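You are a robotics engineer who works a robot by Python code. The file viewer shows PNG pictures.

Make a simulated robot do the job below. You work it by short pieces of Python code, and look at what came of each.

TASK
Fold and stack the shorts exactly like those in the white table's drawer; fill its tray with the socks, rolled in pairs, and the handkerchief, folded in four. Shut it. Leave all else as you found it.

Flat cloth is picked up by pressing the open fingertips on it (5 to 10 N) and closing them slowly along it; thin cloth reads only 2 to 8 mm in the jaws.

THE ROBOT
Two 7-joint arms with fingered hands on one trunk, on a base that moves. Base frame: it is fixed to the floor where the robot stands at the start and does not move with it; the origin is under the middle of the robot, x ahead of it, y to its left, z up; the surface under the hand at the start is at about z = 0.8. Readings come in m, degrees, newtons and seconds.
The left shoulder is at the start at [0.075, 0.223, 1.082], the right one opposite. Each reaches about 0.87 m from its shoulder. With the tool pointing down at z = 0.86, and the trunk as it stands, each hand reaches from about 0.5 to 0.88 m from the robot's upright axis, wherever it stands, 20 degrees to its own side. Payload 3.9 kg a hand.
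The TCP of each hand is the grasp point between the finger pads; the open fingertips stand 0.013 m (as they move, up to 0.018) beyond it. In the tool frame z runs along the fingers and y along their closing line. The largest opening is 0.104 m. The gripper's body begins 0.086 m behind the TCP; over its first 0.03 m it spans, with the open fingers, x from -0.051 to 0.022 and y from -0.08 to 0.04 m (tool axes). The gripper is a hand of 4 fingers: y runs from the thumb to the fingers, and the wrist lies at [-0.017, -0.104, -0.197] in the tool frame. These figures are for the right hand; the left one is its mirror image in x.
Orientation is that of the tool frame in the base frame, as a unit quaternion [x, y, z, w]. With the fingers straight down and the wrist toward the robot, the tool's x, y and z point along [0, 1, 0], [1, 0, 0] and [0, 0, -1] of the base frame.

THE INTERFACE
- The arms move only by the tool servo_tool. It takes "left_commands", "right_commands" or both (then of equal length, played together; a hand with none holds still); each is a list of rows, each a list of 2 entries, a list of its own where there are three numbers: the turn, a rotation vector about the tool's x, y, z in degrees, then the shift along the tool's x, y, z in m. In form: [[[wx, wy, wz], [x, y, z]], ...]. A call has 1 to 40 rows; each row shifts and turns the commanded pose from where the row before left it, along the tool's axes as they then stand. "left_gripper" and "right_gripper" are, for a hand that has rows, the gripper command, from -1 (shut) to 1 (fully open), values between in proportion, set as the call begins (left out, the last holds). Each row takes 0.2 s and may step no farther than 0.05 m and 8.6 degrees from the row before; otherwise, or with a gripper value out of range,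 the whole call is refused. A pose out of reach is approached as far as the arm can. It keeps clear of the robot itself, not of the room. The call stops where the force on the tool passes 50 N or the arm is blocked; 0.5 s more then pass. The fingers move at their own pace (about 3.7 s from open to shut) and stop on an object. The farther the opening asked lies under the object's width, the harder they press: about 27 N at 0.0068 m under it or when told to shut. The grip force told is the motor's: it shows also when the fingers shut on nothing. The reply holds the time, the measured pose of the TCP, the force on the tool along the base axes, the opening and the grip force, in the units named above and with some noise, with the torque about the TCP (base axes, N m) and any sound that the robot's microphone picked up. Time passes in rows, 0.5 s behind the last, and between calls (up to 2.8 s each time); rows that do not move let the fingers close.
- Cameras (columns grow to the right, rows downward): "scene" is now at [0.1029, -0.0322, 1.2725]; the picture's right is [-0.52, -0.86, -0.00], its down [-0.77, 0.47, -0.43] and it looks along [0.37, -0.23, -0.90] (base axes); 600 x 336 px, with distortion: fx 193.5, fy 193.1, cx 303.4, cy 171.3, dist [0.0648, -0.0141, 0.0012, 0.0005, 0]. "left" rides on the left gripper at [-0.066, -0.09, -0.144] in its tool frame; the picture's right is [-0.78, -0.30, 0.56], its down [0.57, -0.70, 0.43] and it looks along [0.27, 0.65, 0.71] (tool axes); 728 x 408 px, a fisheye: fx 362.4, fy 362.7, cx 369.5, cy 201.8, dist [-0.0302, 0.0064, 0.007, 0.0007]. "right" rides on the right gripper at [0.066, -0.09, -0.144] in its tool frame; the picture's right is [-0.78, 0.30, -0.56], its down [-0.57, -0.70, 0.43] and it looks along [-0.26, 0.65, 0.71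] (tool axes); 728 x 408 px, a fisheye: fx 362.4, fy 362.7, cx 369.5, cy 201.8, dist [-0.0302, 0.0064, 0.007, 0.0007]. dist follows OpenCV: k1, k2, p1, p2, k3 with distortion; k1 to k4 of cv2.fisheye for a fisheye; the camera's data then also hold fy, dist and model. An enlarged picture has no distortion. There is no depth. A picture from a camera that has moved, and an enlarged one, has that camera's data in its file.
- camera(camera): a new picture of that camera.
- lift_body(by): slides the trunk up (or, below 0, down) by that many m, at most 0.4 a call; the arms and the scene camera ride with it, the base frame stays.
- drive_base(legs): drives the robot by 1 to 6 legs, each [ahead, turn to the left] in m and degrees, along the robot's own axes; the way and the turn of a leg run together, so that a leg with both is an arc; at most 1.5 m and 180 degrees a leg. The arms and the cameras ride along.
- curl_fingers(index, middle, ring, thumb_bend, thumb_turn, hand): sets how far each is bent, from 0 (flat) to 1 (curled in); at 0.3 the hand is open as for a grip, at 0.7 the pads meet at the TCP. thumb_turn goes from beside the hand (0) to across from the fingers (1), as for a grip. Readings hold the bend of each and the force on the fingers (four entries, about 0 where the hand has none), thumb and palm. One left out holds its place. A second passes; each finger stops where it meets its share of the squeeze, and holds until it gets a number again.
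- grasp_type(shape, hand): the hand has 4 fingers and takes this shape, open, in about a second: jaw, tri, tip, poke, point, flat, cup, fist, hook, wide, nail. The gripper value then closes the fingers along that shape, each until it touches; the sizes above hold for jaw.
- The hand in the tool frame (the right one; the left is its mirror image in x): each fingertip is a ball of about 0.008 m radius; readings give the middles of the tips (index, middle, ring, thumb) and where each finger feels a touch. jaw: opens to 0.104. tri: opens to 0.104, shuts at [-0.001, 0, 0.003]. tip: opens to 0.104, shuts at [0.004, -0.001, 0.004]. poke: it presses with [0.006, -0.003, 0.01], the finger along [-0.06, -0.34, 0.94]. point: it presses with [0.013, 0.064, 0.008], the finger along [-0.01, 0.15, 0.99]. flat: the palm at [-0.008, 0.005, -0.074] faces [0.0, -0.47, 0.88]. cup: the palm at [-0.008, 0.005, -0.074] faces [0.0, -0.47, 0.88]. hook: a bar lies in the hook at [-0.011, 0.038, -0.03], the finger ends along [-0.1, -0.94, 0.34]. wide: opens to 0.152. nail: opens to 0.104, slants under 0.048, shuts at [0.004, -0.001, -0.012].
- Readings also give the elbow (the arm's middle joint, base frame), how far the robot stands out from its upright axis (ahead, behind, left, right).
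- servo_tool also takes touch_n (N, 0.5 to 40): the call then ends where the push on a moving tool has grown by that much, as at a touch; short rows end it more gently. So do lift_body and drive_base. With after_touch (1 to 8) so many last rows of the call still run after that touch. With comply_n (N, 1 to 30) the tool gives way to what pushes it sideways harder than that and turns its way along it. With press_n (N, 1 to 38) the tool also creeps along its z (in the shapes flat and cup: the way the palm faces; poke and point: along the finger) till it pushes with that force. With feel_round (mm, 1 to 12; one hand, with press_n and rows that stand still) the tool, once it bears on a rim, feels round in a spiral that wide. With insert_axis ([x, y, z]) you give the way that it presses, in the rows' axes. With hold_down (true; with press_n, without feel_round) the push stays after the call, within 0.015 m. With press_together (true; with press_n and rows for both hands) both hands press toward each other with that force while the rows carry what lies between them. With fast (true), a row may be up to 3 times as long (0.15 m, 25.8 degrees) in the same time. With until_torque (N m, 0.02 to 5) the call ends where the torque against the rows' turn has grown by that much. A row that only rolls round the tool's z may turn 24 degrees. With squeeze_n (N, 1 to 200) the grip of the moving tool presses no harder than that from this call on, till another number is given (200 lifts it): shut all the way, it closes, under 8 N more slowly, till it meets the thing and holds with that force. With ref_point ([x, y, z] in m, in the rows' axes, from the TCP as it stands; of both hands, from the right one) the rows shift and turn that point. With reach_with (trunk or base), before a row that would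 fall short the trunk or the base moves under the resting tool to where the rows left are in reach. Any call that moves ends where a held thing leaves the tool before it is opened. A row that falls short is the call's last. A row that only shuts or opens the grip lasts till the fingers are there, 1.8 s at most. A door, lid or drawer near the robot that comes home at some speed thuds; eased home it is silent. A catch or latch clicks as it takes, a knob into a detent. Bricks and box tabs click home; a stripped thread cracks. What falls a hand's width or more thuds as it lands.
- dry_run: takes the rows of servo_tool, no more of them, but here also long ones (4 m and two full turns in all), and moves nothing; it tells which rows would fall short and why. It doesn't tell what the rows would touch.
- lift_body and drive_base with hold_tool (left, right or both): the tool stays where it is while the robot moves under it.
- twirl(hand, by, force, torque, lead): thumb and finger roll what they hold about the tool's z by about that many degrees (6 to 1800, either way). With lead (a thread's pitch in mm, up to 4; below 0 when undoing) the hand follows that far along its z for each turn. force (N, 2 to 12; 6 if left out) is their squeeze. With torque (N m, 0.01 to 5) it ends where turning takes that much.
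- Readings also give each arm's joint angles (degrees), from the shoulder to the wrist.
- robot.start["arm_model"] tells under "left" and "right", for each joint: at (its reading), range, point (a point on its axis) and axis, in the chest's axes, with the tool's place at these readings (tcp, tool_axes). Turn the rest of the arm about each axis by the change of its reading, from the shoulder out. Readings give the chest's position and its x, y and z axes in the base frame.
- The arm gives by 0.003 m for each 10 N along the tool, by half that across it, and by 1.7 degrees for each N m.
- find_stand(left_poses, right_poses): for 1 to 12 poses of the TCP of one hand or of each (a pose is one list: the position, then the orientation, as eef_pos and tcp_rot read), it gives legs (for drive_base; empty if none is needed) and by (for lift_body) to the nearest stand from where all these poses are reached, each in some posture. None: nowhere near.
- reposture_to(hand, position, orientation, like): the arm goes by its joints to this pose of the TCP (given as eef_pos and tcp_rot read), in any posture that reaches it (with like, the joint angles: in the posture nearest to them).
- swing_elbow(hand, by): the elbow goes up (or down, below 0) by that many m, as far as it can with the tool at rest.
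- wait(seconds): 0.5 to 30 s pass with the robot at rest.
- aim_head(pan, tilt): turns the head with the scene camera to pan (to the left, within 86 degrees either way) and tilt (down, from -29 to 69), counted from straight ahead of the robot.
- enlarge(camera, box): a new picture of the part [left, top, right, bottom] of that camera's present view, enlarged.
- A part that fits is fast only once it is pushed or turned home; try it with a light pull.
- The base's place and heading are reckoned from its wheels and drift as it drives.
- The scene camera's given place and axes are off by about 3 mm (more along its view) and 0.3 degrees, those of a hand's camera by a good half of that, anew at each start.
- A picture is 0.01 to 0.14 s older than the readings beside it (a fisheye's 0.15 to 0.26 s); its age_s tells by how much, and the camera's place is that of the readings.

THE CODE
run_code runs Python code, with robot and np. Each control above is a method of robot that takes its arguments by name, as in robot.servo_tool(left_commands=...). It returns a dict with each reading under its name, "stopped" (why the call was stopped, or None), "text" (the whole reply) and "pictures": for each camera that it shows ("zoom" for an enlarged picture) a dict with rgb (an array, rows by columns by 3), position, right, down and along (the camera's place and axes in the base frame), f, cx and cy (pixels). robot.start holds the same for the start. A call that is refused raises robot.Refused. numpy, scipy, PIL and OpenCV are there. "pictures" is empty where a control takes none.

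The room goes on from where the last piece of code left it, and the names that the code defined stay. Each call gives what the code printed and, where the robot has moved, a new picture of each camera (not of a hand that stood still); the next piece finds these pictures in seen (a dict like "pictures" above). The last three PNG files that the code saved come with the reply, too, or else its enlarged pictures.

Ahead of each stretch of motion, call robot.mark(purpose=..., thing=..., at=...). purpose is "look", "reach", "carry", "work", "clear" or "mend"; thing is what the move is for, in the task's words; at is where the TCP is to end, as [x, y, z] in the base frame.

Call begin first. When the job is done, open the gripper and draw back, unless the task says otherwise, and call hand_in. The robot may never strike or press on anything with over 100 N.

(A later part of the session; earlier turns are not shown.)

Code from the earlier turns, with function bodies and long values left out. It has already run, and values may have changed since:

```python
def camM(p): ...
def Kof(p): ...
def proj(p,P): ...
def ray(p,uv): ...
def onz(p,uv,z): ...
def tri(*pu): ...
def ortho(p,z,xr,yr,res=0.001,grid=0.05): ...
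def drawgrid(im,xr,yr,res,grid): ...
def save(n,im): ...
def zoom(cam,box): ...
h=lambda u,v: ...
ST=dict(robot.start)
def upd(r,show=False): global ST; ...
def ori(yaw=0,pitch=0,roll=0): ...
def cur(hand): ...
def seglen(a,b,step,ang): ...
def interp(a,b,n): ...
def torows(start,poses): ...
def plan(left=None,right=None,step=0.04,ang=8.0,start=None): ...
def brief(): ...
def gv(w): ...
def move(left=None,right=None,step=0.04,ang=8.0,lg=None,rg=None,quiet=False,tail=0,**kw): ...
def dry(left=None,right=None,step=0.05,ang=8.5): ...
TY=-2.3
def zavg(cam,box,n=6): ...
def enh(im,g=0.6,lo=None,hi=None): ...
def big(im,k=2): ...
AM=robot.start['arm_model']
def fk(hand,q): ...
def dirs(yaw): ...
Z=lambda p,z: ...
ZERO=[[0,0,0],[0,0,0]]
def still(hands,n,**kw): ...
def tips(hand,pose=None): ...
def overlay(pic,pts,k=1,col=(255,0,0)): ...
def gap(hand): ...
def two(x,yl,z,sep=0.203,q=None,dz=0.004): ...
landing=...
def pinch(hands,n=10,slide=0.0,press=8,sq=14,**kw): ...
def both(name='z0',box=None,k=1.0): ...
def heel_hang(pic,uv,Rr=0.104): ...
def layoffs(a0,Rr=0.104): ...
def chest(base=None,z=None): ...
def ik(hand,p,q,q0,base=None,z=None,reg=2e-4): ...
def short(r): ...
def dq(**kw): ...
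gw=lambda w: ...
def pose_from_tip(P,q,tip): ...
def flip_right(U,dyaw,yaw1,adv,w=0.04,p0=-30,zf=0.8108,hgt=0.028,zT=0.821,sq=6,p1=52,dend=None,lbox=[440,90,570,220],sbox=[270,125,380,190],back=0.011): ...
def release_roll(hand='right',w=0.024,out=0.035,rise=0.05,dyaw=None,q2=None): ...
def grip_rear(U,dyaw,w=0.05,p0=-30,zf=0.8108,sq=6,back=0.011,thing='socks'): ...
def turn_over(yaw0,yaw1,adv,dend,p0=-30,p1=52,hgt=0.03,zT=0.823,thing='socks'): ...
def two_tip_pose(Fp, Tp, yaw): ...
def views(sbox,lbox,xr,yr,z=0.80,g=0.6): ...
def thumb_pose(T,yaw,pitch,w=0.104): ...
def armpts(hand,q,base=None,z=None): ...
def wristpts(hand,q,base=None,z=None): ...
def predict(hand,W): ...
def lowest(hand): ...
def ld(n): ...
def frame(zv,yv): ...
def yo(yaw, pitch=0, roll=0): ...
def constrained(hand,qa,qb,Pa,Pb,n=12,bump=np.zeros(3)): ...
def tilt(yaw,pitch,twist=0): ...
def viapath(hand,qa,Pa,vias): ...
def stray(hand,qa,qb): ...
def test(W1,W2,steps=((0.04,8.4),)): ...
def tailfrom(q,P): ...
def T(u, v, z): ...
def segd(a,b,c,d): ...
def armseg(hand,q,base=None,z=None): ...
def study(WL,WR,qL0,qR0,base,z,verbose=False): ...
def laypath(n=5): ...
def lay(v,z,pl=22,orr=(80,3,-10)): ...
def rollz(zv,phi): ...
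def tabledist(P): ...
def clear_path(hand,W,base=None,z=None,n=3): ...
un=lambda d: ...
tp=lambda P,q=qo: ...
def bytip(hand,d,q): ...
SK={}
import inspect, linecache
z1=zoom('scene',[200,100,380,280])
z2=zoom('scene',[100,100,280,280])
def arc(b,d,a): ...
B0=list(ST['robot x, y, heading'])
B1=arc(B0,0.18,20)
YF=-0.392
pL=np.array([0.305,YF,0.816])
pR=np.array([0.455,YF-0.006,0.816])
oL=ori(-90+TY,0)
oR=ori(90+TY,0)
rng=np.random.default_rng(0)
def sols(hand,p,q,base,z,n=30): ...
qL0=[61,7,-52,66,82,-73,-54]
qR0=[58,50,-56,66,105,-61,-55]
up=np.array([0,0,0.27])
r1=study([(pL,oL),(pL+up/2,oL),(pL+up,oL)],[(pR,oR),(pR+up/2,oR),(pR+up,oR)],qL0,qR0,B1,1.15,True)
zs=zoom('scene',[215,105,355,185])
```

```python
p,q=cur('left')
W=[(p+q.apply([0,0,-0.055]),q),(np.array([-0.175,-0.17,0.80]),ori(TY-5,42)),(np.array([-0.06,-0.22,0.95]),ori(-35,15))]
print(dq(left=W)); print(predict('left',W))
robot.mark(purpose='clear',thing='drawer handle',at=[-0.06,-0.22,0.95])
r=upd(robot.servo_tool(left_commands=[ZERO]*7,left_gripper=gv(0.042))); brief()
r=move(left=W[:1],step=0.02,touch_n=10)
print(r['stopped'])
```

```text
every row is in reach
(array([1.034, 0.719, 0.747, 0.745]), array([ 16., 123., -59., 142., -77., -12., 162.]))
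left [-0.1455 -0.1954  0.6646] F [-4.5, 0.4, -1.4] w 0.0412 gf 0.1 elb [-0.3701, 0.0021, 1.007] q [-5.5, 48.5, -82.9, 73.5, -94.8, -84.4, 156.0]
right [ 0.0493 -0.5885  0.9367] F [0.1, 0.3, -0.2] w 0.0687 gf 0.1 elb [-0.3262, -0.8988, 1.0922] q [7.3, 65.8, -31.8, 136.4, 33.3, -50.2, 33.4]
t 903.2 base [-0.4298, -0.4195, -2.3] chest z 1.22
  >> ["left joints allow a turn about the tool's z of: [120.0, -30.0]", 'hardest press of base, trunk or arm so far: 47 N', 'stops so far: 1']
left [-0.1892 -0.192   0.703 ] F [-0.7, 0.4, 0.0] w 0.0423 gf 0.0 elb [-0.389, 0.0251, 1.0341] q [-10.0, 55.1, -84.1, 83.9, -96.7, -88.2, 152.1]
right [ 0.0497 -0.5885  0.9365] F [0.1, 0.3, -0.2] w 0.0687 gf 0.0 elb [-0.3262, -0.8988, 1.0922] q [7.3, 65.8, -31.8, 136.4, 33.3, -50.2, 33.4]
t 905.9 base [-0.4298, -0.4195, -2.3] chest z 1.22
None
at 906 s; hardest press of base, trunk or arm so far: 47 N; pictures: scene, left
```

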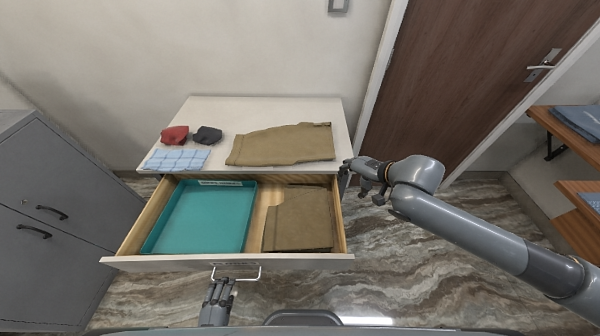

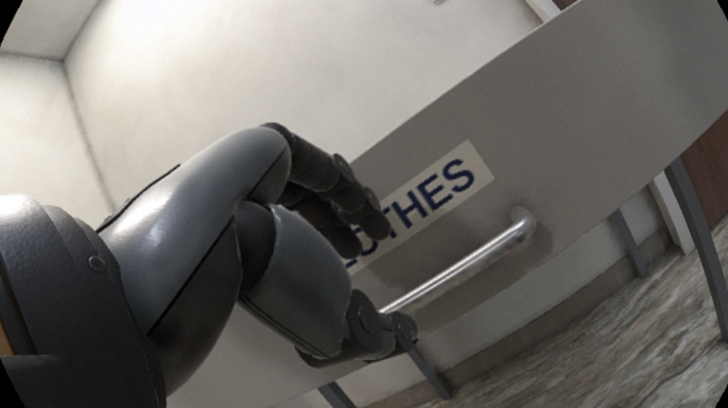

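```python
W=[(np.array([-0.18,-0.185,0.805]),ori(TY,50)),(np.array([-0.02,-0.22,0.88]),ori(TY-5,35)),(np.array([0.10,-0.30,0.97]),ori(-45,10))]
clear_path('left',W,n=6)
print(robot.dry_run(**plan(left=W))['text'][:600])
```

```text
left [-12.  72. -84. 109. -96. -89. 144.] 0.0 clear 0.577
    left [  6.  86. -73. 131. -61. -59. 127.] 0.0 clear 0.428
    left [ 74.  88. -97. 131.  42. -21.  48.] 0.0 clear 0.361
every row is in reach
left fingertips at the last pose, as now bent (base frame): [[0.113, -0.326, 0.972], [0.128, -0.313, 0.972], [0.142, -0.298, 0.975], [0.079, -0.279, 0.962]]
at 906 s; hardest press of base, trunk or arm so far: 47 N; pictures: scene
```

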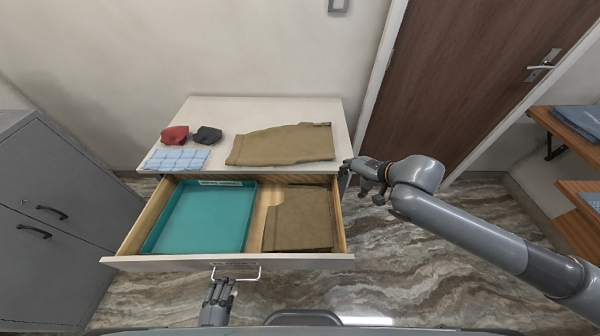

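```python
WLl=[(np.array([-0.18,-0.185,0.805]),ori(TY,50)),(np.array([-0.02,-0.24,0.89]),ori(TY-10,33)),(np.array([0.11,-0.40,0.99]),ori(-70,5))]
pr,qr=cur('right')
WRr=[(pr+[0.02,-0.01,0.01],ori(33,9)),(np.array([0.13,-0.63,0.97]),ori(48,5)),(np.array([0.20,-0.66,0.99]),ori(65,0))]
c=plan(left=WLl,right=WRr,step=0.04); print(len(c['left_commands']),short(robot.dry_run(**c)))
robot.mark(purpose='reach',thing='shorts',at=[0.305,-0.386,0.816])
r=move(left=WLl,right=WRr,lg=gv(0.064),rg=gv(0.064))
```

```text
16 every row is in reach
  >> ["left joints allow a turn about the tool's z of: [170.0, 0.0]", "right joints allow a turn about the tool's z of: [220.0, -70.0]", 'hardest press of base, trunk or arm so far: 47 N', 'stops so far: 1']
left [ 0.1094 -0.4004  0.9918] F [-0.5, 0.3, 0.0] w 0.0644 gf 0.2 elb [-0.117, -0.03, 1.3259] q [99.2, 66.0, -105.0, 117.5, 103.5, -21.9, -6.3]
right [ 0.2004 -0.6606  0.9904] F [-0.1, 0.3, -0.3] w 0.0638 gf 0.0 elb [-0.1681, -0.849, 1.149] q [49.6, 56.7, -36.2, 86.7, 93.9, -71.9, -37.7]
t 910.0 base [-0.4298, -0.4196, -2.3] chest z 1.2196
at 910 s; hardest press of base, trunk or arm so far: 47 N; pictures: scene, right, left
```

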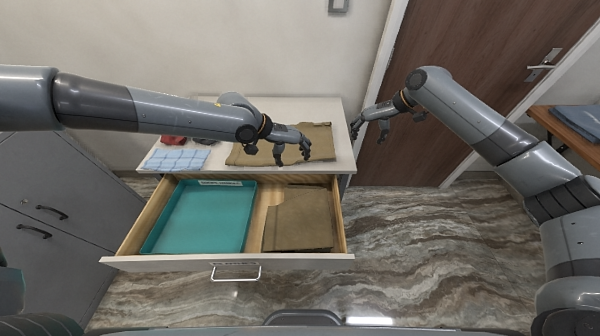

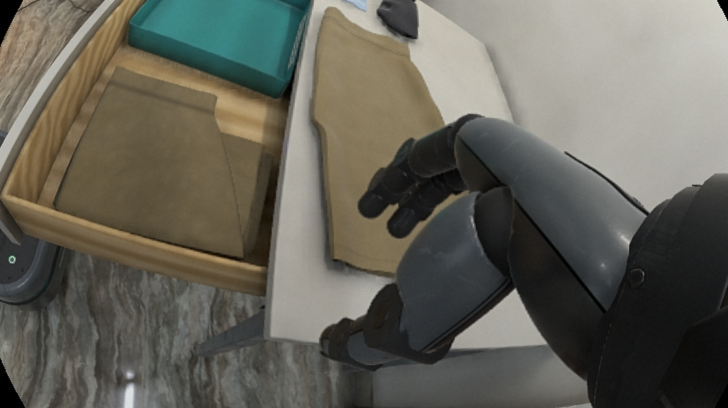

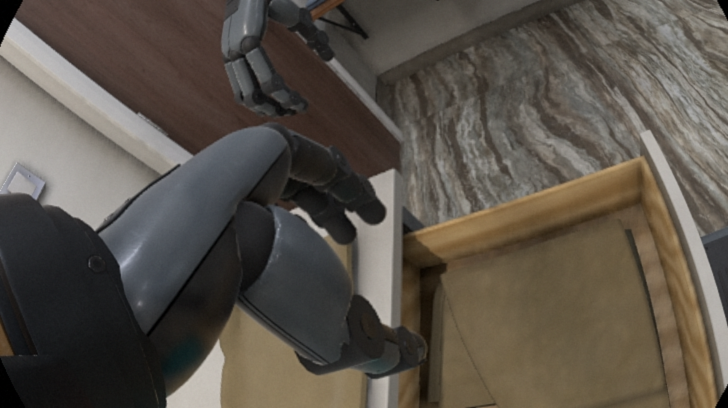

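```python
r=upd(robot.drive_base(legs=[[0.18,20]])); print(r['stopped']); brief(); print(ST['stands out'])
if not r['stopped']:
    r=upd(robot.lift_body(by=-0.065)); print(r['stopped']); brief()
print(ST['head pan, tilt'])
```

```text
None
left [ 0.2499 -0.187   0.992 ] F [-0.9, -0.2, 0.3] w 0.0644 gf 0.1 elb [-0.091, 0.081, 1.3259] q [99.2, 65.9, -105.2, 117.5, 103.1, -21.8, -5.8]
right [ 0.4258 -0.3994  0.9903] F [0.3, 0.4, 0.0] w 0.0638 gf 0.1 elb [0.147, -0.7051, 1.1488] q [49.5, 56.7, -36.0, 86.7, 94.0, -71.9, -37.8]
t 912.2 base [-0.2535, -0.3923, 18.3] chest z 1.2195
[0.71, 0.24, 0.47, 0.5]
None
left [ 0.2507 -0.1866  0.9266] F [-0.4, -0.4, 0.2] w 0.0644 gf 0.1 elb [-0.0912, 0.081, 1.2621] q [99.2, 65.8, -105.1, 117.4, 103.1, -21.7, -5.8]
right [ 0.4261 -0.3987  0.9261] F [-0.1, 0.4, -0.3] w 0.0638 gf 0.0 elb [0.147, -0.7051, 1.0839] q [49.4, 56.7, -35.9, 86.8, 93.9, -71.9, -37.7]
t 913.5 base [-0.2535, -0.3923, 18.3] chest z 1.1553
[0.1, 50.0]
at 914 s; hardest press of base, trunk or arm so far: 47 N; pictures: scene, right, left
```

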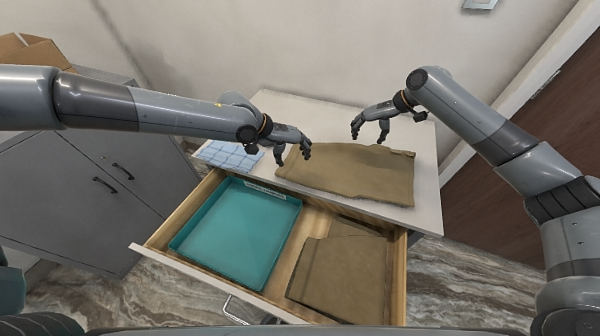

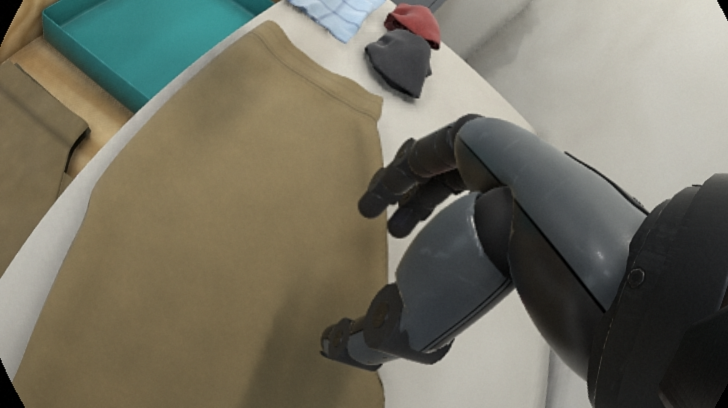

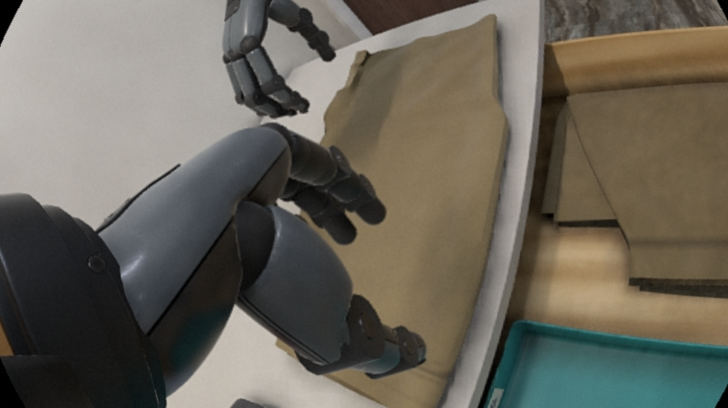

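```python
zs=zoom('scene',[255,120,445,230]); 
save('a1',ortho(zs,0.805,(0.18,0.62),(-0.70,-0.05),res=0.0007))
zd=zoom('scene',[240,190,440,336]); 
save('a2',ortho(zd,0.668,(-0.12,0.30),(-0.62,-0.15),res=0.0006))
save('a3',ortho(seen['left'],0.805,(0.18,0.62),(-0.70,-0.05),res=0.0007))
```

```text
at 914 s; hardest press of base, trunk or arm so far: 47 N; pictures: a1.png, a2.png, a3.png
```

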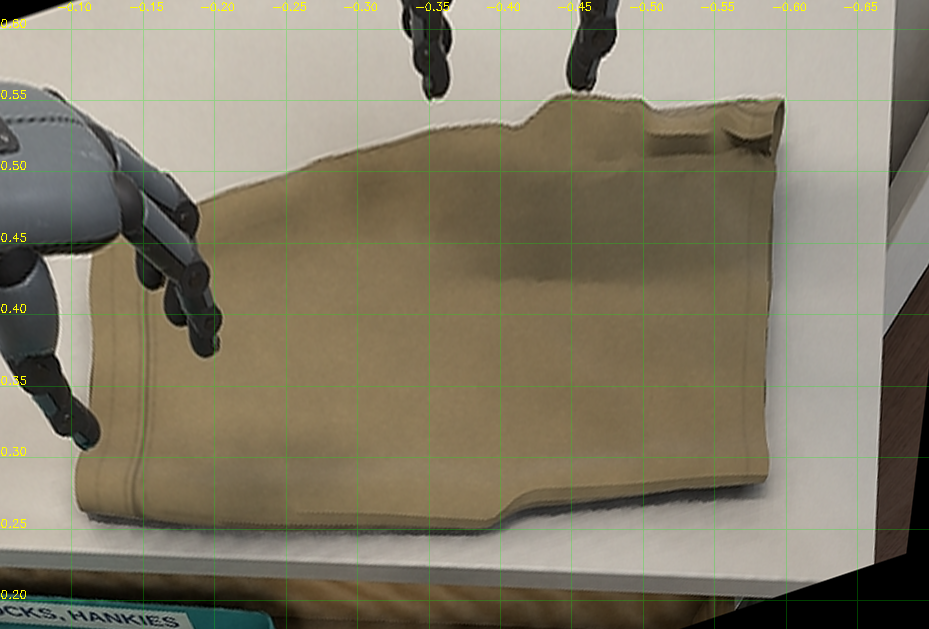

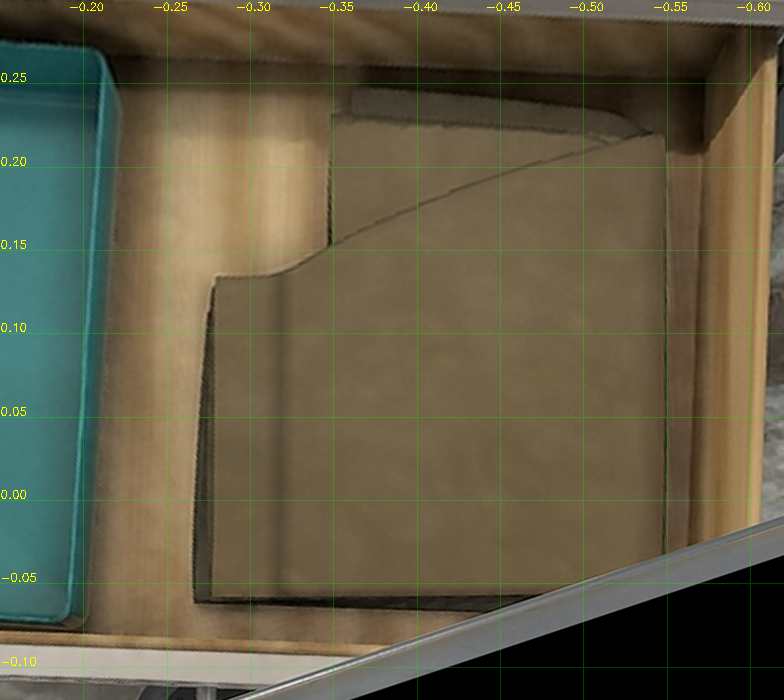

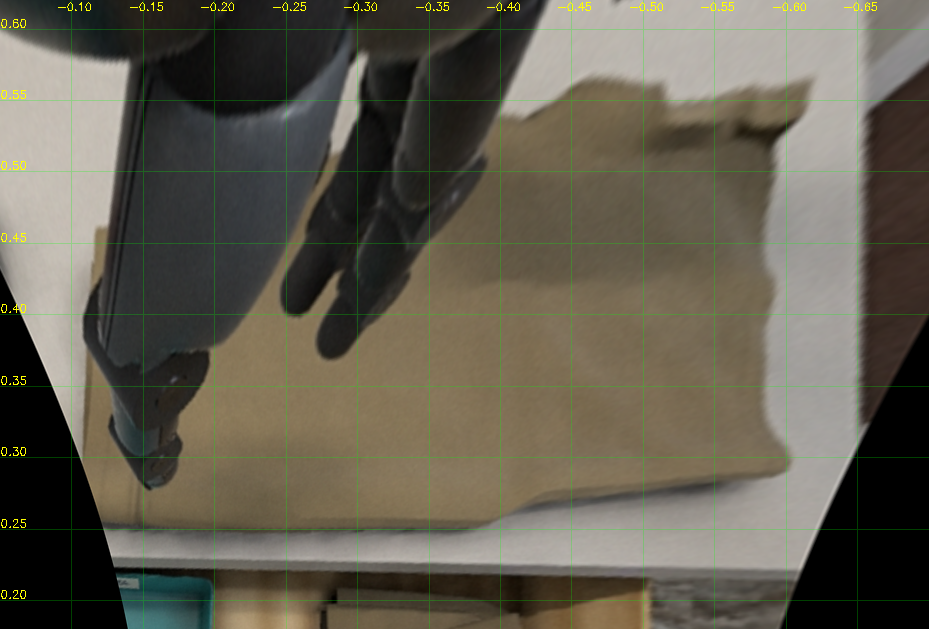

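```python
print(ST['left_fingertips'],ST['right_fingertips'])
YF=-0.385
oL=ori(-90.5,-0.5); oR=ori(89.5,-0.5)
pL=np.array([0.303,YF,0.816]); pR=np.array([0.455,YF-0.001,0.818])
WLl=[(pL+[-0.003,0.02,0.06],ori(-86,0)),(pL+[0,0,0.022],oL)]
WRr=[(pR+[0,0,0.06],oR),(pR+[0,0,0.022],oR)]
c=plan(left=WLl,right=WRr,step=0.03); print(len(c['left_commands']),short(robot.dry_run(**c)))
print(predict('left',WLl),predict('right',WRr))
```

```text
[[-0.0106, 0.0391, 0.004], [0.0109, 0.0399, 0.0037], [0.0325, 0.0393, 0.0006], [0.0006, -0.0405, 0.0028]] [[0.0098, 0.0391, 0.0037], [-0.0113, 0.0402, 0.004], [-0.0325, 0.0396, -0.0001], [0.0001, -0.0399, 0.0033]]
9 every row is in reach
(array([1.139, 1.065, 1.035, 0.991]), array([ 84.,  17., -84.,  68., 118., -52., -54.])) (array([1.06 , 1.067, 1.037, 0.993]), array([ 52.,  45., -41.,  67.,  92., -70., -53.]))
at 914 s; hardest press of base, trunk or arm so far: 47 N; pictures: scene
```

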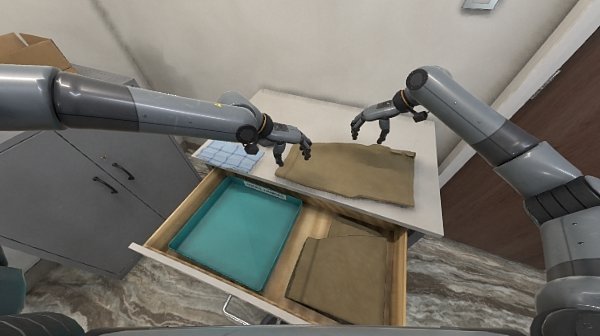

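```python
r=move(left=WLl,right=WRr,step=[0.035,0.02])
a,_=landing('left',0.806); b,_=landing('right',0.806); save('a1',a); save('a2',b)
```

```text
>> ["left joints allow a turn about the tool's z of: [30.0, -30.0]", "right joints allow a turn about the tool's z of: [70.0, -30.0]", 'hardest press of base, trunk or arm so far: 47 N', 'stops so far: 1']
left [ 0.3031 -0.3856  0.8376] F [-0.4, -0.2, 0.1] w 0.0644 gf 0.2 elb [0.0459, -0.0872, 1.1369] q [83.9, 16.7, -83.6, 68.7, 117.9, -52.2, -53.6]
right [ 0.4547 -0.3867  0.8388] F [-0.3, 0.3, 0.5] w 0.0638 gf 0.1 elb [0.1589, -0.6529, 1.057] q [51.4, 45.2, -40.0, 67.9, 91.9, -70.0, -52.6]
t 915.8 base [-0.2535, -0.3923, 18.3] chest z 1.1554
at 916 s; hardest press of base, trunk or arm so far: 47 N; pictures: scene, right, left, a1.png, a2.png
```

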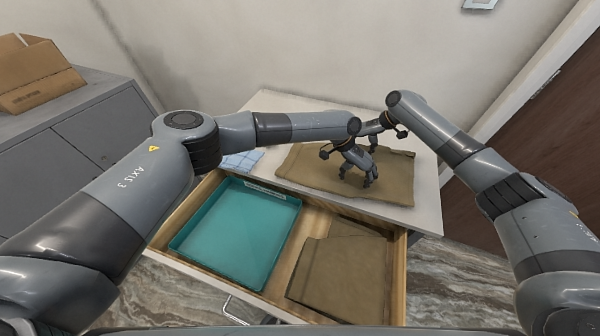

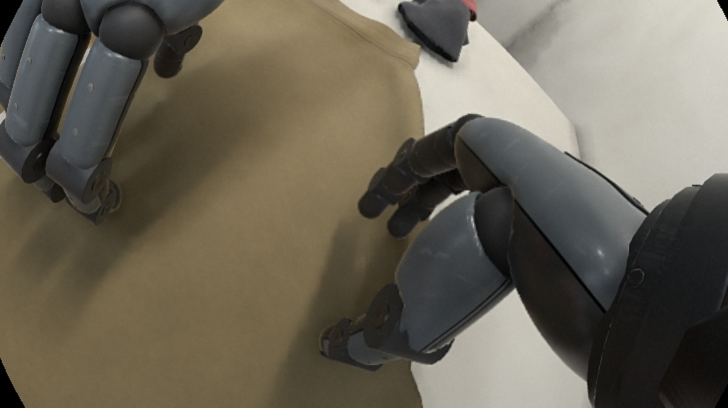

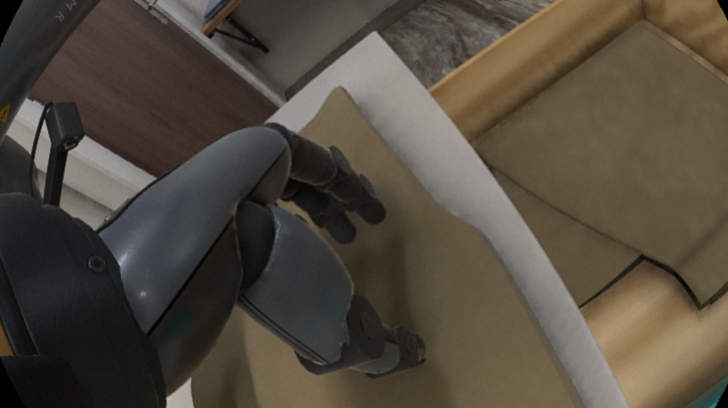

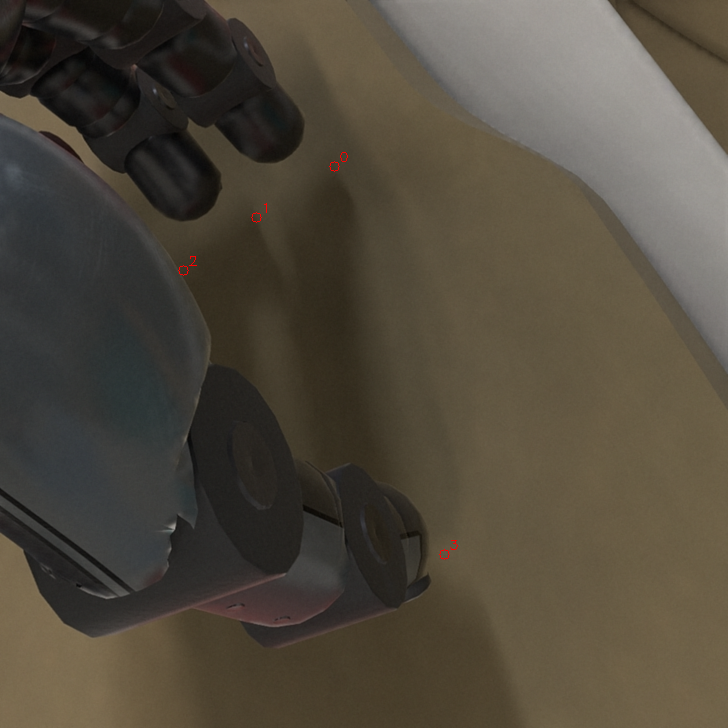

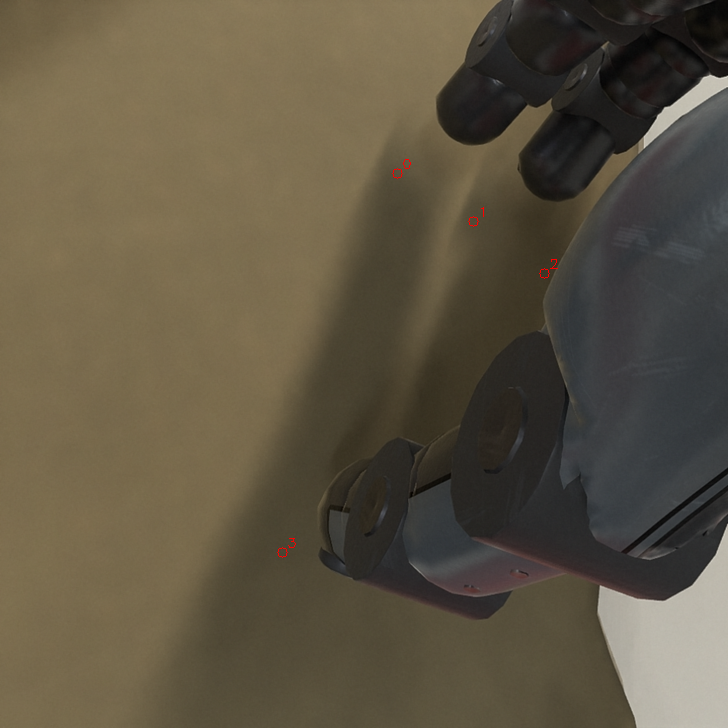

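```python
r=move(left=[(pL+[0,0,0.002],oL)],right=[(pR+[0,0,0.003],oR)],step=0.01,quiet=True)
still(['left','right'],5,press_n=8); brief(); print(ST['left_finger forces'],ST['right_finger forces'])
robot.mark(purpose='work',thing='shorts',at=[0.303,-0.385,0.816])
r=pinch(['left','right'],n=14,press=8,sq=22)
print(ST['left_finger forces'],ST['right_finger forces'])
save('a1',zoom('scene',[270,120,430,215])['rgb'])
```

```text
>> ["left joints allow a turn about the tool's z of: [30.0, -20.0]", "right joints allow a turn about the tool's z of: [70.0, -20.0]", 'hardest press of base, trunk or arm so far: 47 N', 'stops so far: 1']
  >> ['left_mean force: [-0.39, 0.3, 5.64]', 'right_mean force: [-0.17, -0.19, 4.27]', 'hardest press of base, trunk or arm so far: 47 N', 'stops so far: 1']
left [ 0.3029 -0.3848  0.8141] F [0.1, 0.9, 8.7] w 0.0647 gf 0.0 elb [0.0461, -0.0929, 1.1251] q [82.4, 14.9, -85.0, 66.2, 117.9, -50.7, -56.2]
right [ 0.4548 -0.3855  0.8151] F [-0.4, -1.0, 7.7] w 0.065 gf 0.1 elb [0.1571, -0.6461, 1.047] q [50.6, 43.1, -40.2, 64.8, 91.3, -68.2, -55.2]
t 918.2 base [-0.2535, -0.3923, 18.3] chest z 1.1541
[0.0, 0.1, 0.1, 0.0, 0.0, 0.1] [0.1, 0.0, 0.0, 0.1, 0.1, 0.1]
left [ 0.3032 -0.3851  0.816 ] F [1.9, -1.6, 7.6] w 0.0 gf 22.3 elb [0.0461, -0.093, 1.1269] q [82.7, 14.9, -85.0, 66.3, 117.6, -50.9, -55.8]
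right [ 0.4545 -0.3853  0.816 ] F [-3.1, -0.1, 8.2] w 0.0012 gf 22.5 elb [0.157, -0.6452, 1.0481] q [50.7, 43.0, -40.3, 64.8, 91.2, -68.5, -55.0]
t 924.3 base [-0.2535, -0.3923, 18.3] chest z 1.1541
gap [array([0.0212, 0.0227]), array([0.0209, 0.021 ])]
[0.0, 0.0, 0.0, 0.1, 0.0, 0.0] [0.1, 0.0, 0.0, 0.1, 0.0, 0.0]
at 924 s; hardest press of base, trunk or arm so far: 47 N; pictures: scene, right, left, a1.png
```

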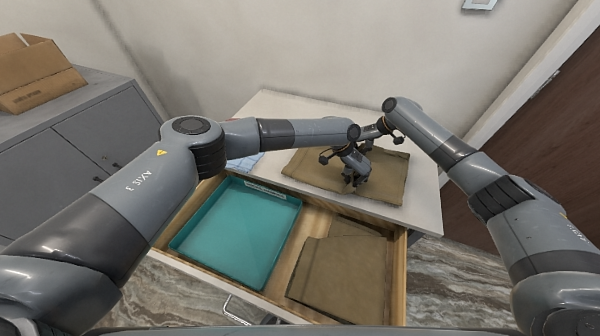

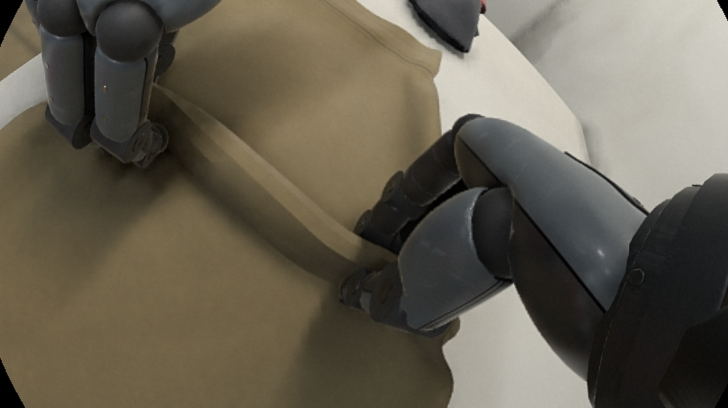

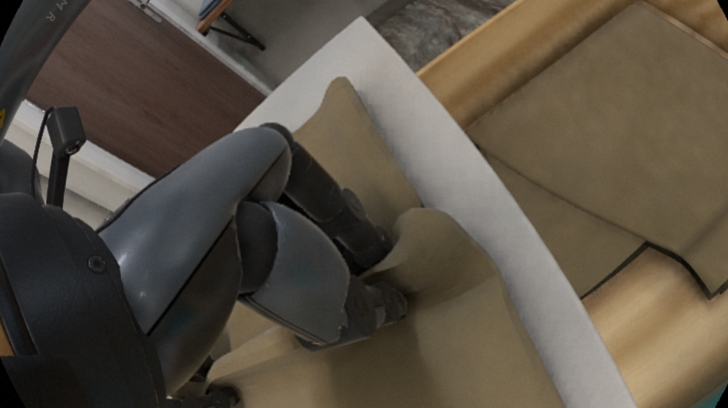

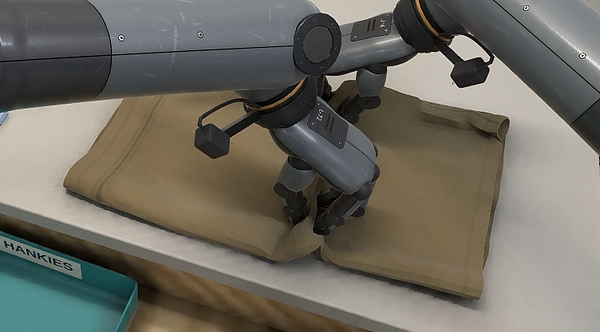

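```python
robot.mark(purpose='carry',thing='shorts',at=[0.0,-0.51,0.70])
pl,ql=cur('left'); pr,qr=cur('right')
r=move(left=[(pl+[0,0,0.02],oL),(pl+[0,0,0.08],oL)],right=[(pr+[0,0,0.02],oR),(pr+[0,0,0.08],oR)],step=[0.007,0.015])
print(gap('left'),gap('right'))
save('a1',zoom('scene',[270,110,430,215])['rgb'])
```

```text
>> ["left joints allow a turn about the tool's z of: [30.0, -30.0]", "right joints allow a turn about the tool's z of: [70.0, -30.0]", 'hardest press of base, trunk or arm so far: 47 N', 'stops so far: 1']
left [ 0.3044 -0.3847  0.8907] F [1.2, 0.0, -1.1] w 0.0 gf 21.8 elb [0.046, -0.0799, 1.166] q [88.7, 19.6, -81.6, 71.5, 120.4, -55.7, -50.6]
right [ 0.4552 -0.3852  0.8908] F [-2.0, 0.7, -1.2] w 0.0 gf 22.1 elb [0.163, -0.658, 1.0731] q [53.8, 47.4, -37.3, 71.2, 92.4, -74.7, -48.9]
t 926.2 base [-0.2535, -0.3923, 18.3] chest z 1.1545
[0.0212 0.0227] [0.0209 0.021 ]
at 926 s; hardest press of base, trunk or arm so far: 47 N; pictures: scene, right, left, a1.png
```

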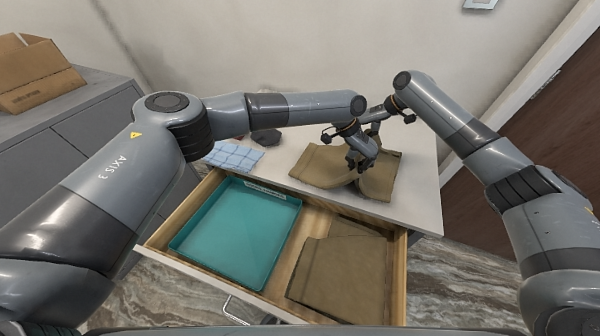

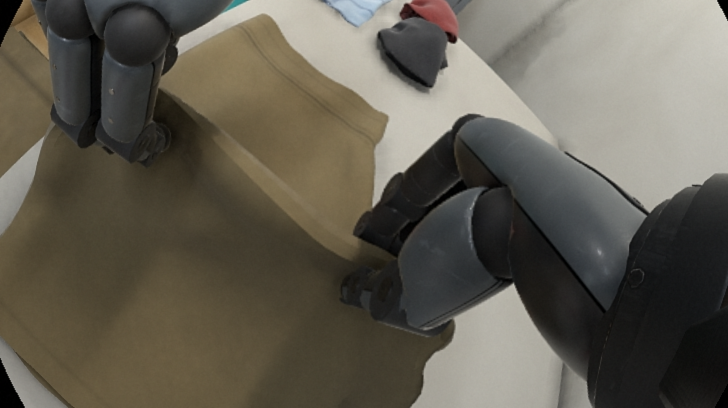

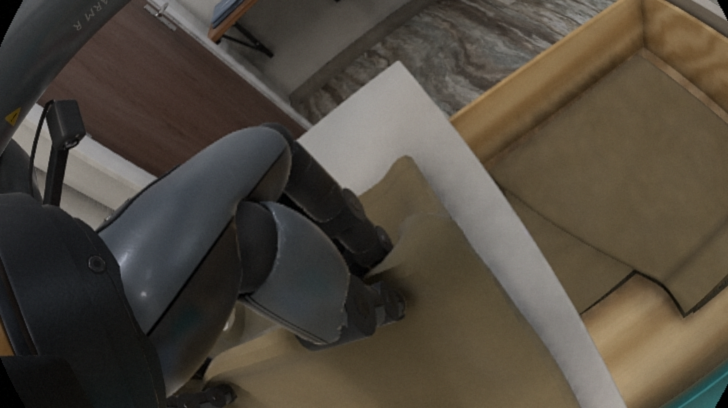

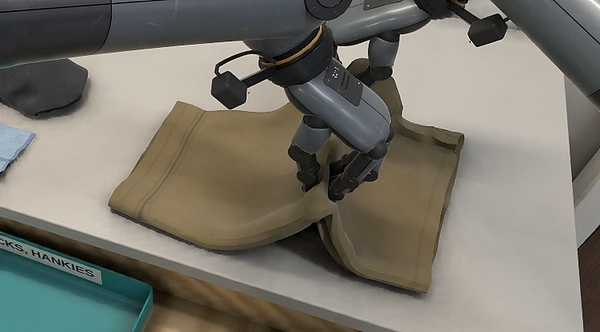

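```python
WLl=[(np.array([0.298,-0.375,1.0]),oL),(np.array([0.29,-0.35,1.085]),oL)]
WRr=[(np.array([0.449,-0.376,1.0]),oR),(np.array([0.441,-0.351,1.085]),oR)]
c=plan(left=WLl,right=WRr,step=0.018); d=short(robot.dry_run(**c)); print(d)
if 'every row' in d:
    r=move(left=WLl,right=WRr,step=0.018,tail=2)
print(gap('left'),gap('right'))
save('a1',zoom('scene',[270,70,450,215])['rgb'])
```

```text
every row is in reach
  >> ['left_mean force: [1.01, -0.29, -1.48]', 'right_mean force: [-1.88, 0.32, -1.3]', "left joints allow a turn about the tool's z of: [50.0, -140.0]", "right joints allow a turn about the tool's z of: [70.0, -30.0]", 'hardest press of base, trunk or arm so far: 47 N', 'stops so far: 1']
left [ 0.2902 -0.3497  1.0847] F [1.2, -0.3, -1.6] w 0.0 gf 21.9 elb [0.0218, -0.0439, 1.2549] q [101.3, 32.4, -71.0, 77.9, 128.2, -70.3, -43.6]
right [ 0.4412 -0.3507  1.0843] F [-2.3, 0.8, -1.2] w 0.0 gf 21.7 elb [0.1851, -0.6372, 1.1519] q [70.7, 49.6, -33.8, 73.5, 95.8, -88.3, -34.8]
t 929.6 base [-0.2535, -0.3923, 18.3] chest z 1.1545
[0.0212 0.0227] [0.0209 0.021 ]
at 930 s; hardest press of base, trunk or arm so far: 47 N; pictures: scene, right, left, a1.png
```

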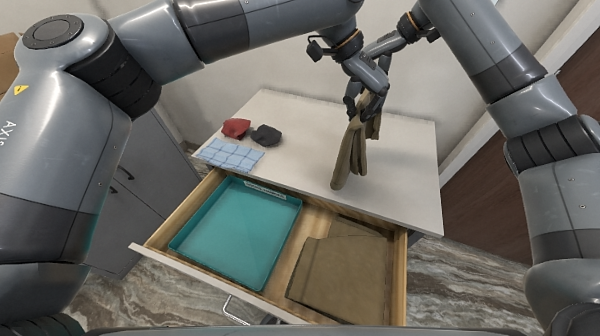

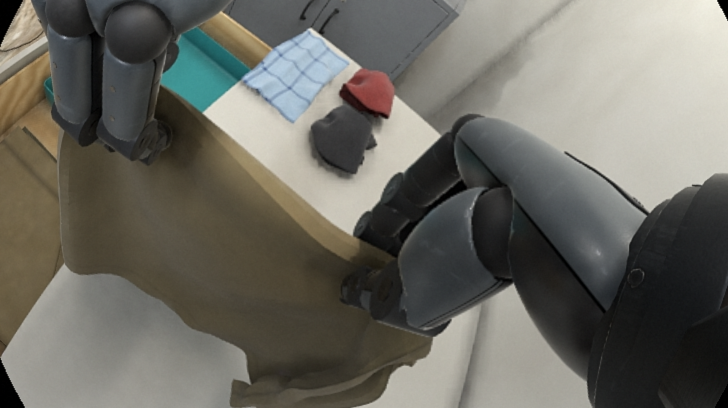

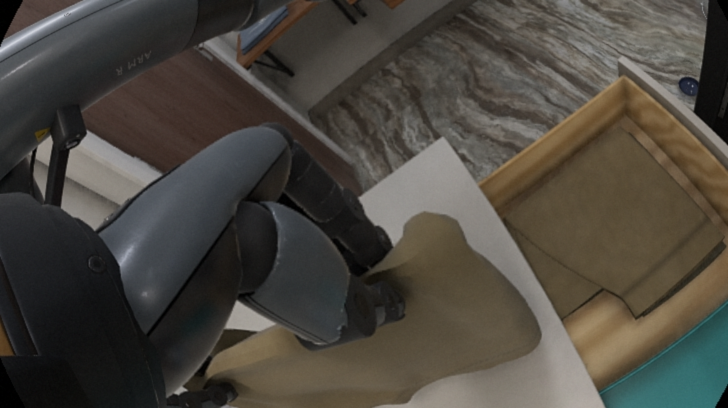

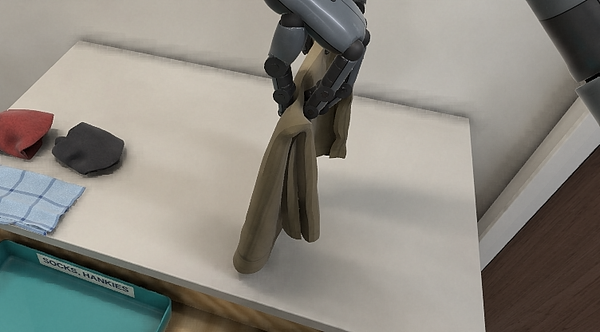

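```python
r=upd(robot.drive_base(legs=[[-0.225,0]])); print(r['stopped']); brief(); print(gap('left'),gap('right'))
save('a1',zoom('scene',[270,70,450,215])['rgb'])
save('a2',zoom('right',[0,60,480,408])['rgb'])
```

```text
None
left [ 0.0768 -0.4201  1.0857] F [0.7, -0.3, -1.1] w 0.0 gf 21.9 elb [-0.19, -0.1139, 1.2548] q [101.3, 32.4, -71.0, 78.0, 128.3, -70.3, -43.5]
right [ 0.2273 -0.4198  1.0852] F [-2.2, 0.4, -1.0] w 0.0 gf 22.3 elb [-0.026, -0.707, 1.1521] q [70.7, 49.5, -33.7, 73.4, 96.0, -88.4, -34.8]
t 934.9 base [-0.4685, -0.4633, 18.7] chest z 1.1546
[0.0212 0.0227] [0.0209 0.021 ]
at 935 s; hardest press of base, trunk or arm so far: 47 N; pictures: scene, right, left, a1.png, a2.png
```

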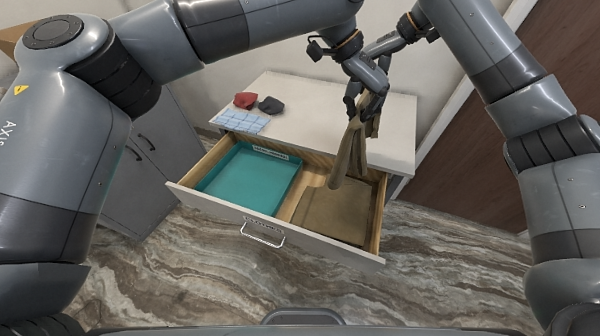

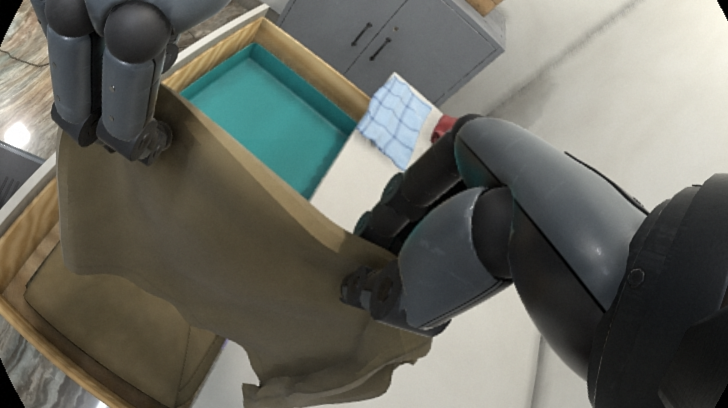

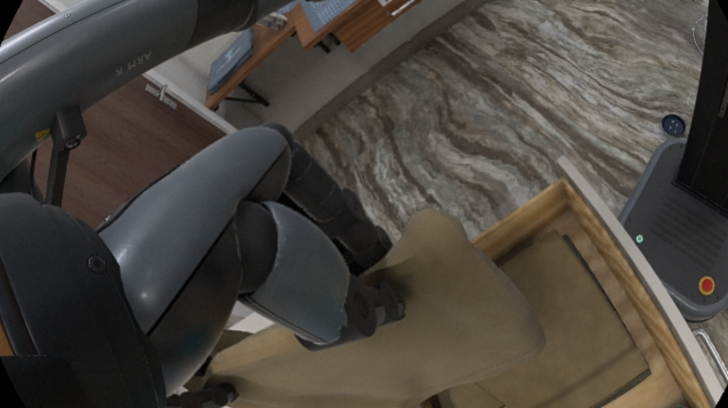

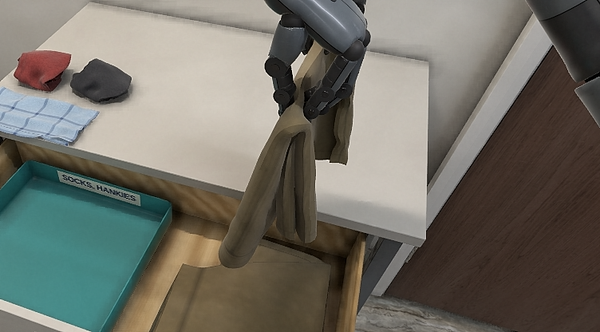

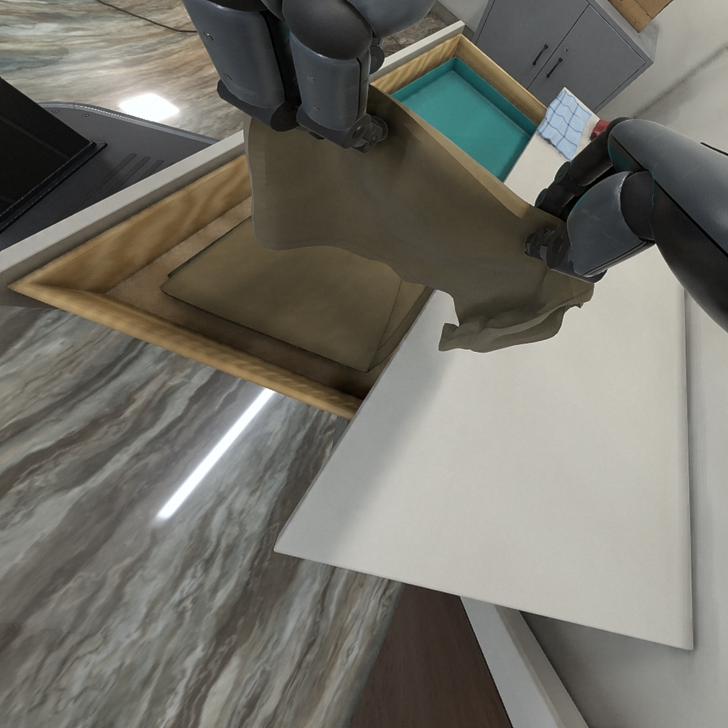

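```python
zs=zoom('scene',[330,95,400,200]); zr=zoom('right',[180,300,460,408]); zr2=zoom('right',[0,60,480,408])
save('a1',zs['rgb']); save('a2',zr['rgb']); print(zs['rgb'].shape,zr['rgb'].shape)
zd=zoom('scene',[250,150,420,280]); 
save('a3',ortho(zd,0.668,(-0.12,0.30),(-0.62,-0.15),res=0.0006))
```

```text
(332, 600, 3) (728, 728, 3)
at 939 s; hardest press of base, trunk or arm so far: 47 N; pictures: a1.png, a2.png, a3.png
```

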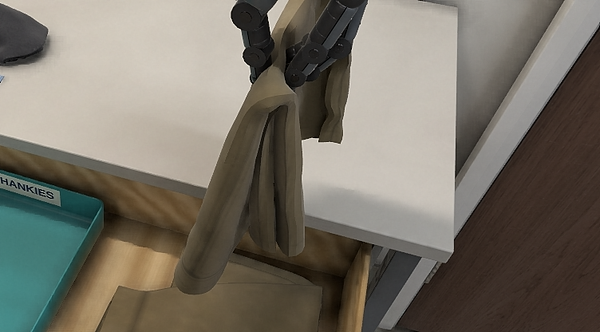

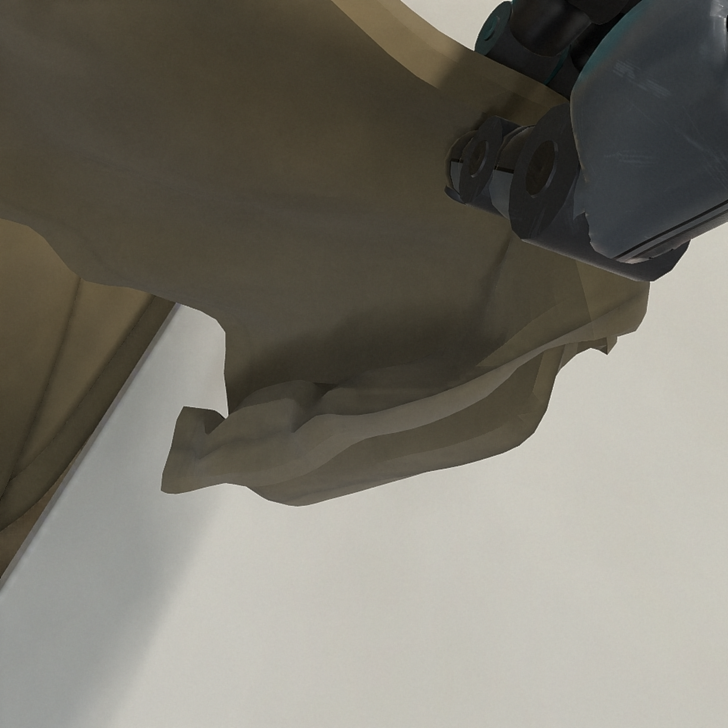

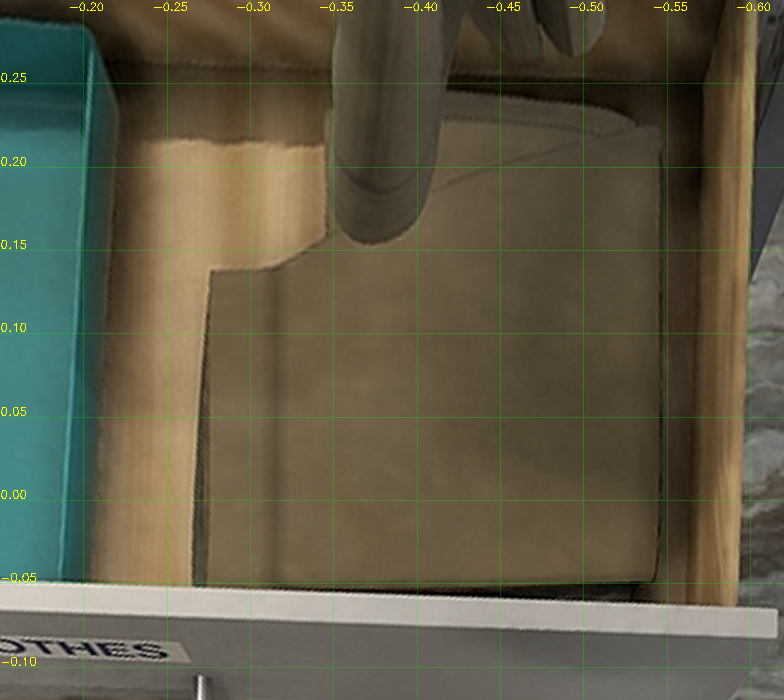

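```python
print('flute corner',tri((zs,(341,142)),(zr,(162,490))))
print('flute corner2',tri((zs,(320,140)),(zr,(185,408))))
print('leg inner hem',tri((zs,(297,254)),(zr2,(268,249))))
print('waist near bottom',tri((zs,(185,290)),(seen['left'],(545,345))))
print(cur('left')[0],cur('right')[0])
zl=zoom('left',[180,180,580,408]); save('a1',zl['rgb'])
```

```text
flute corner (array([ 0.2371, -0.501 ,  0.908 ]), [0.0002, 0.0002])
flute corner2 (array([ 0.2303, -0.478 ,  0.9103]), [0.0004, 0.0004])
leg inner hem (array([ 0.0646, -0.477 ,  0.9027]), [0.0007, 0.0007])
waist near bottom (array([ 0.0424, -0.3787,  0.8293]), [0.0003, 0.0003])
[ 0.0768 -0.4201  1.0857] [ 0.2273 -0.4198  1.0852]
at 939 s; hardest press of base, trunk or arm so far: 47 N; pictures: a1.png
```

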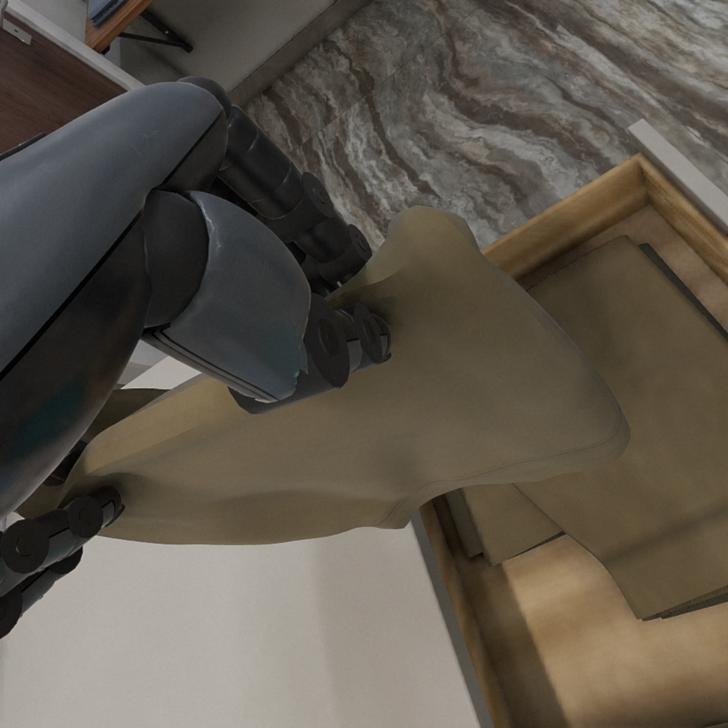

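```python
DX=np.array([0.151,0.0,0.0])
P0=np.array([-0.014,-0.20,0.985])
WLl=[(np.array([0.0,-0.32,1.06]),oL),(P0,oL)]
WRr=[(np.array([0.0,-0.32,1.06])+DX,ori(94,0,-10)),(P0+DX,ori(98,0,-18))]
c=plan(left=WLl,right=WRr,step=0.02); d=short(robot.dry_run(**c)); print(d)
PP=[np.array([-0.012,-0.268,0.875]),np.array([-0.012,-0.36,0.83]),np.array([-0.010,-0.45,0.765]),np.array([0.0,-0.51,0.70])]
OL=[oL,oL,ori(-90,4),ori(-90,8)]; OR=[ori(98,0,-18),ori(96,0,-15),ori(92,-8,-8),ori(90,-17,-3)]
c2=plan(left=WLl+list(zip(PP,OL)),right=WRr+[(p+DX,o) for p,o in zip(PP,OR)],step=0.025); print(len(c2['left_commands']),short(robot.dry_run(**c2)))
```

```text
every row is in reach
32 every row is in reach
at 939 s; hardest press of base, trunk or arm so far: 47 N; pictures: scene
```

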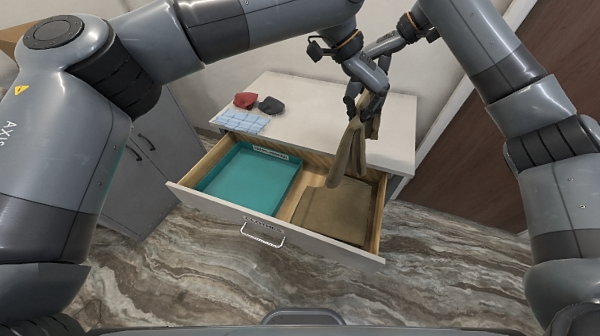

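```python
r=move(left=WLl,right=WRr,step=0.02,tail=3); print(gap('left'),gap('right'))
zs=zoom('scene',[240,100,400,240]); save('a1',zs['rgb'])
zr=zoom('right',[0,60,480,408]); save('a2',zr['rgb'])
```

```text
>> ['left_mean force: [2.49, -0.29, -2.29]', 'right_mean force: [-2.99, 0.61, -0.68]', "left joints allow a turn about the tool's z of: [70.0, -150.0]", "right joints allow a turn about the tool's z of: [70.0, -60.0]", 'hardest press of base, trunk or arm so far: 47 N', 'stops so far: 1']
left [-0.0128 -0.1983  0.9835] F [2.8, -0.4, -2.2] w 0.0 gf 22.2 elb [-0.3211, 0.0319, 1.2161] q [82.2, 68.8, -72.1, 105.0, 130.4, -69.3, -61.5]
right [ 0.1381 -0.1985  0.9829] F [-3.0, 0.6, -0.9] w 0.0 gf 22.1 elb [-0.0281, -0.6218, 1.0941] q [67.9, 30.9, -51.2, 88.0, 68.8, -64.6, -22.0]
t 942.4 base [-0.4684, -0.4633, 18.7] chest z 1.1545
[0.0212 0.0227] [0.0189 0.0195]
at 943 s; hardest press of base, trunk or arm so far: 47 N; pictures: scene, right, left, a1.png, a2.png
```

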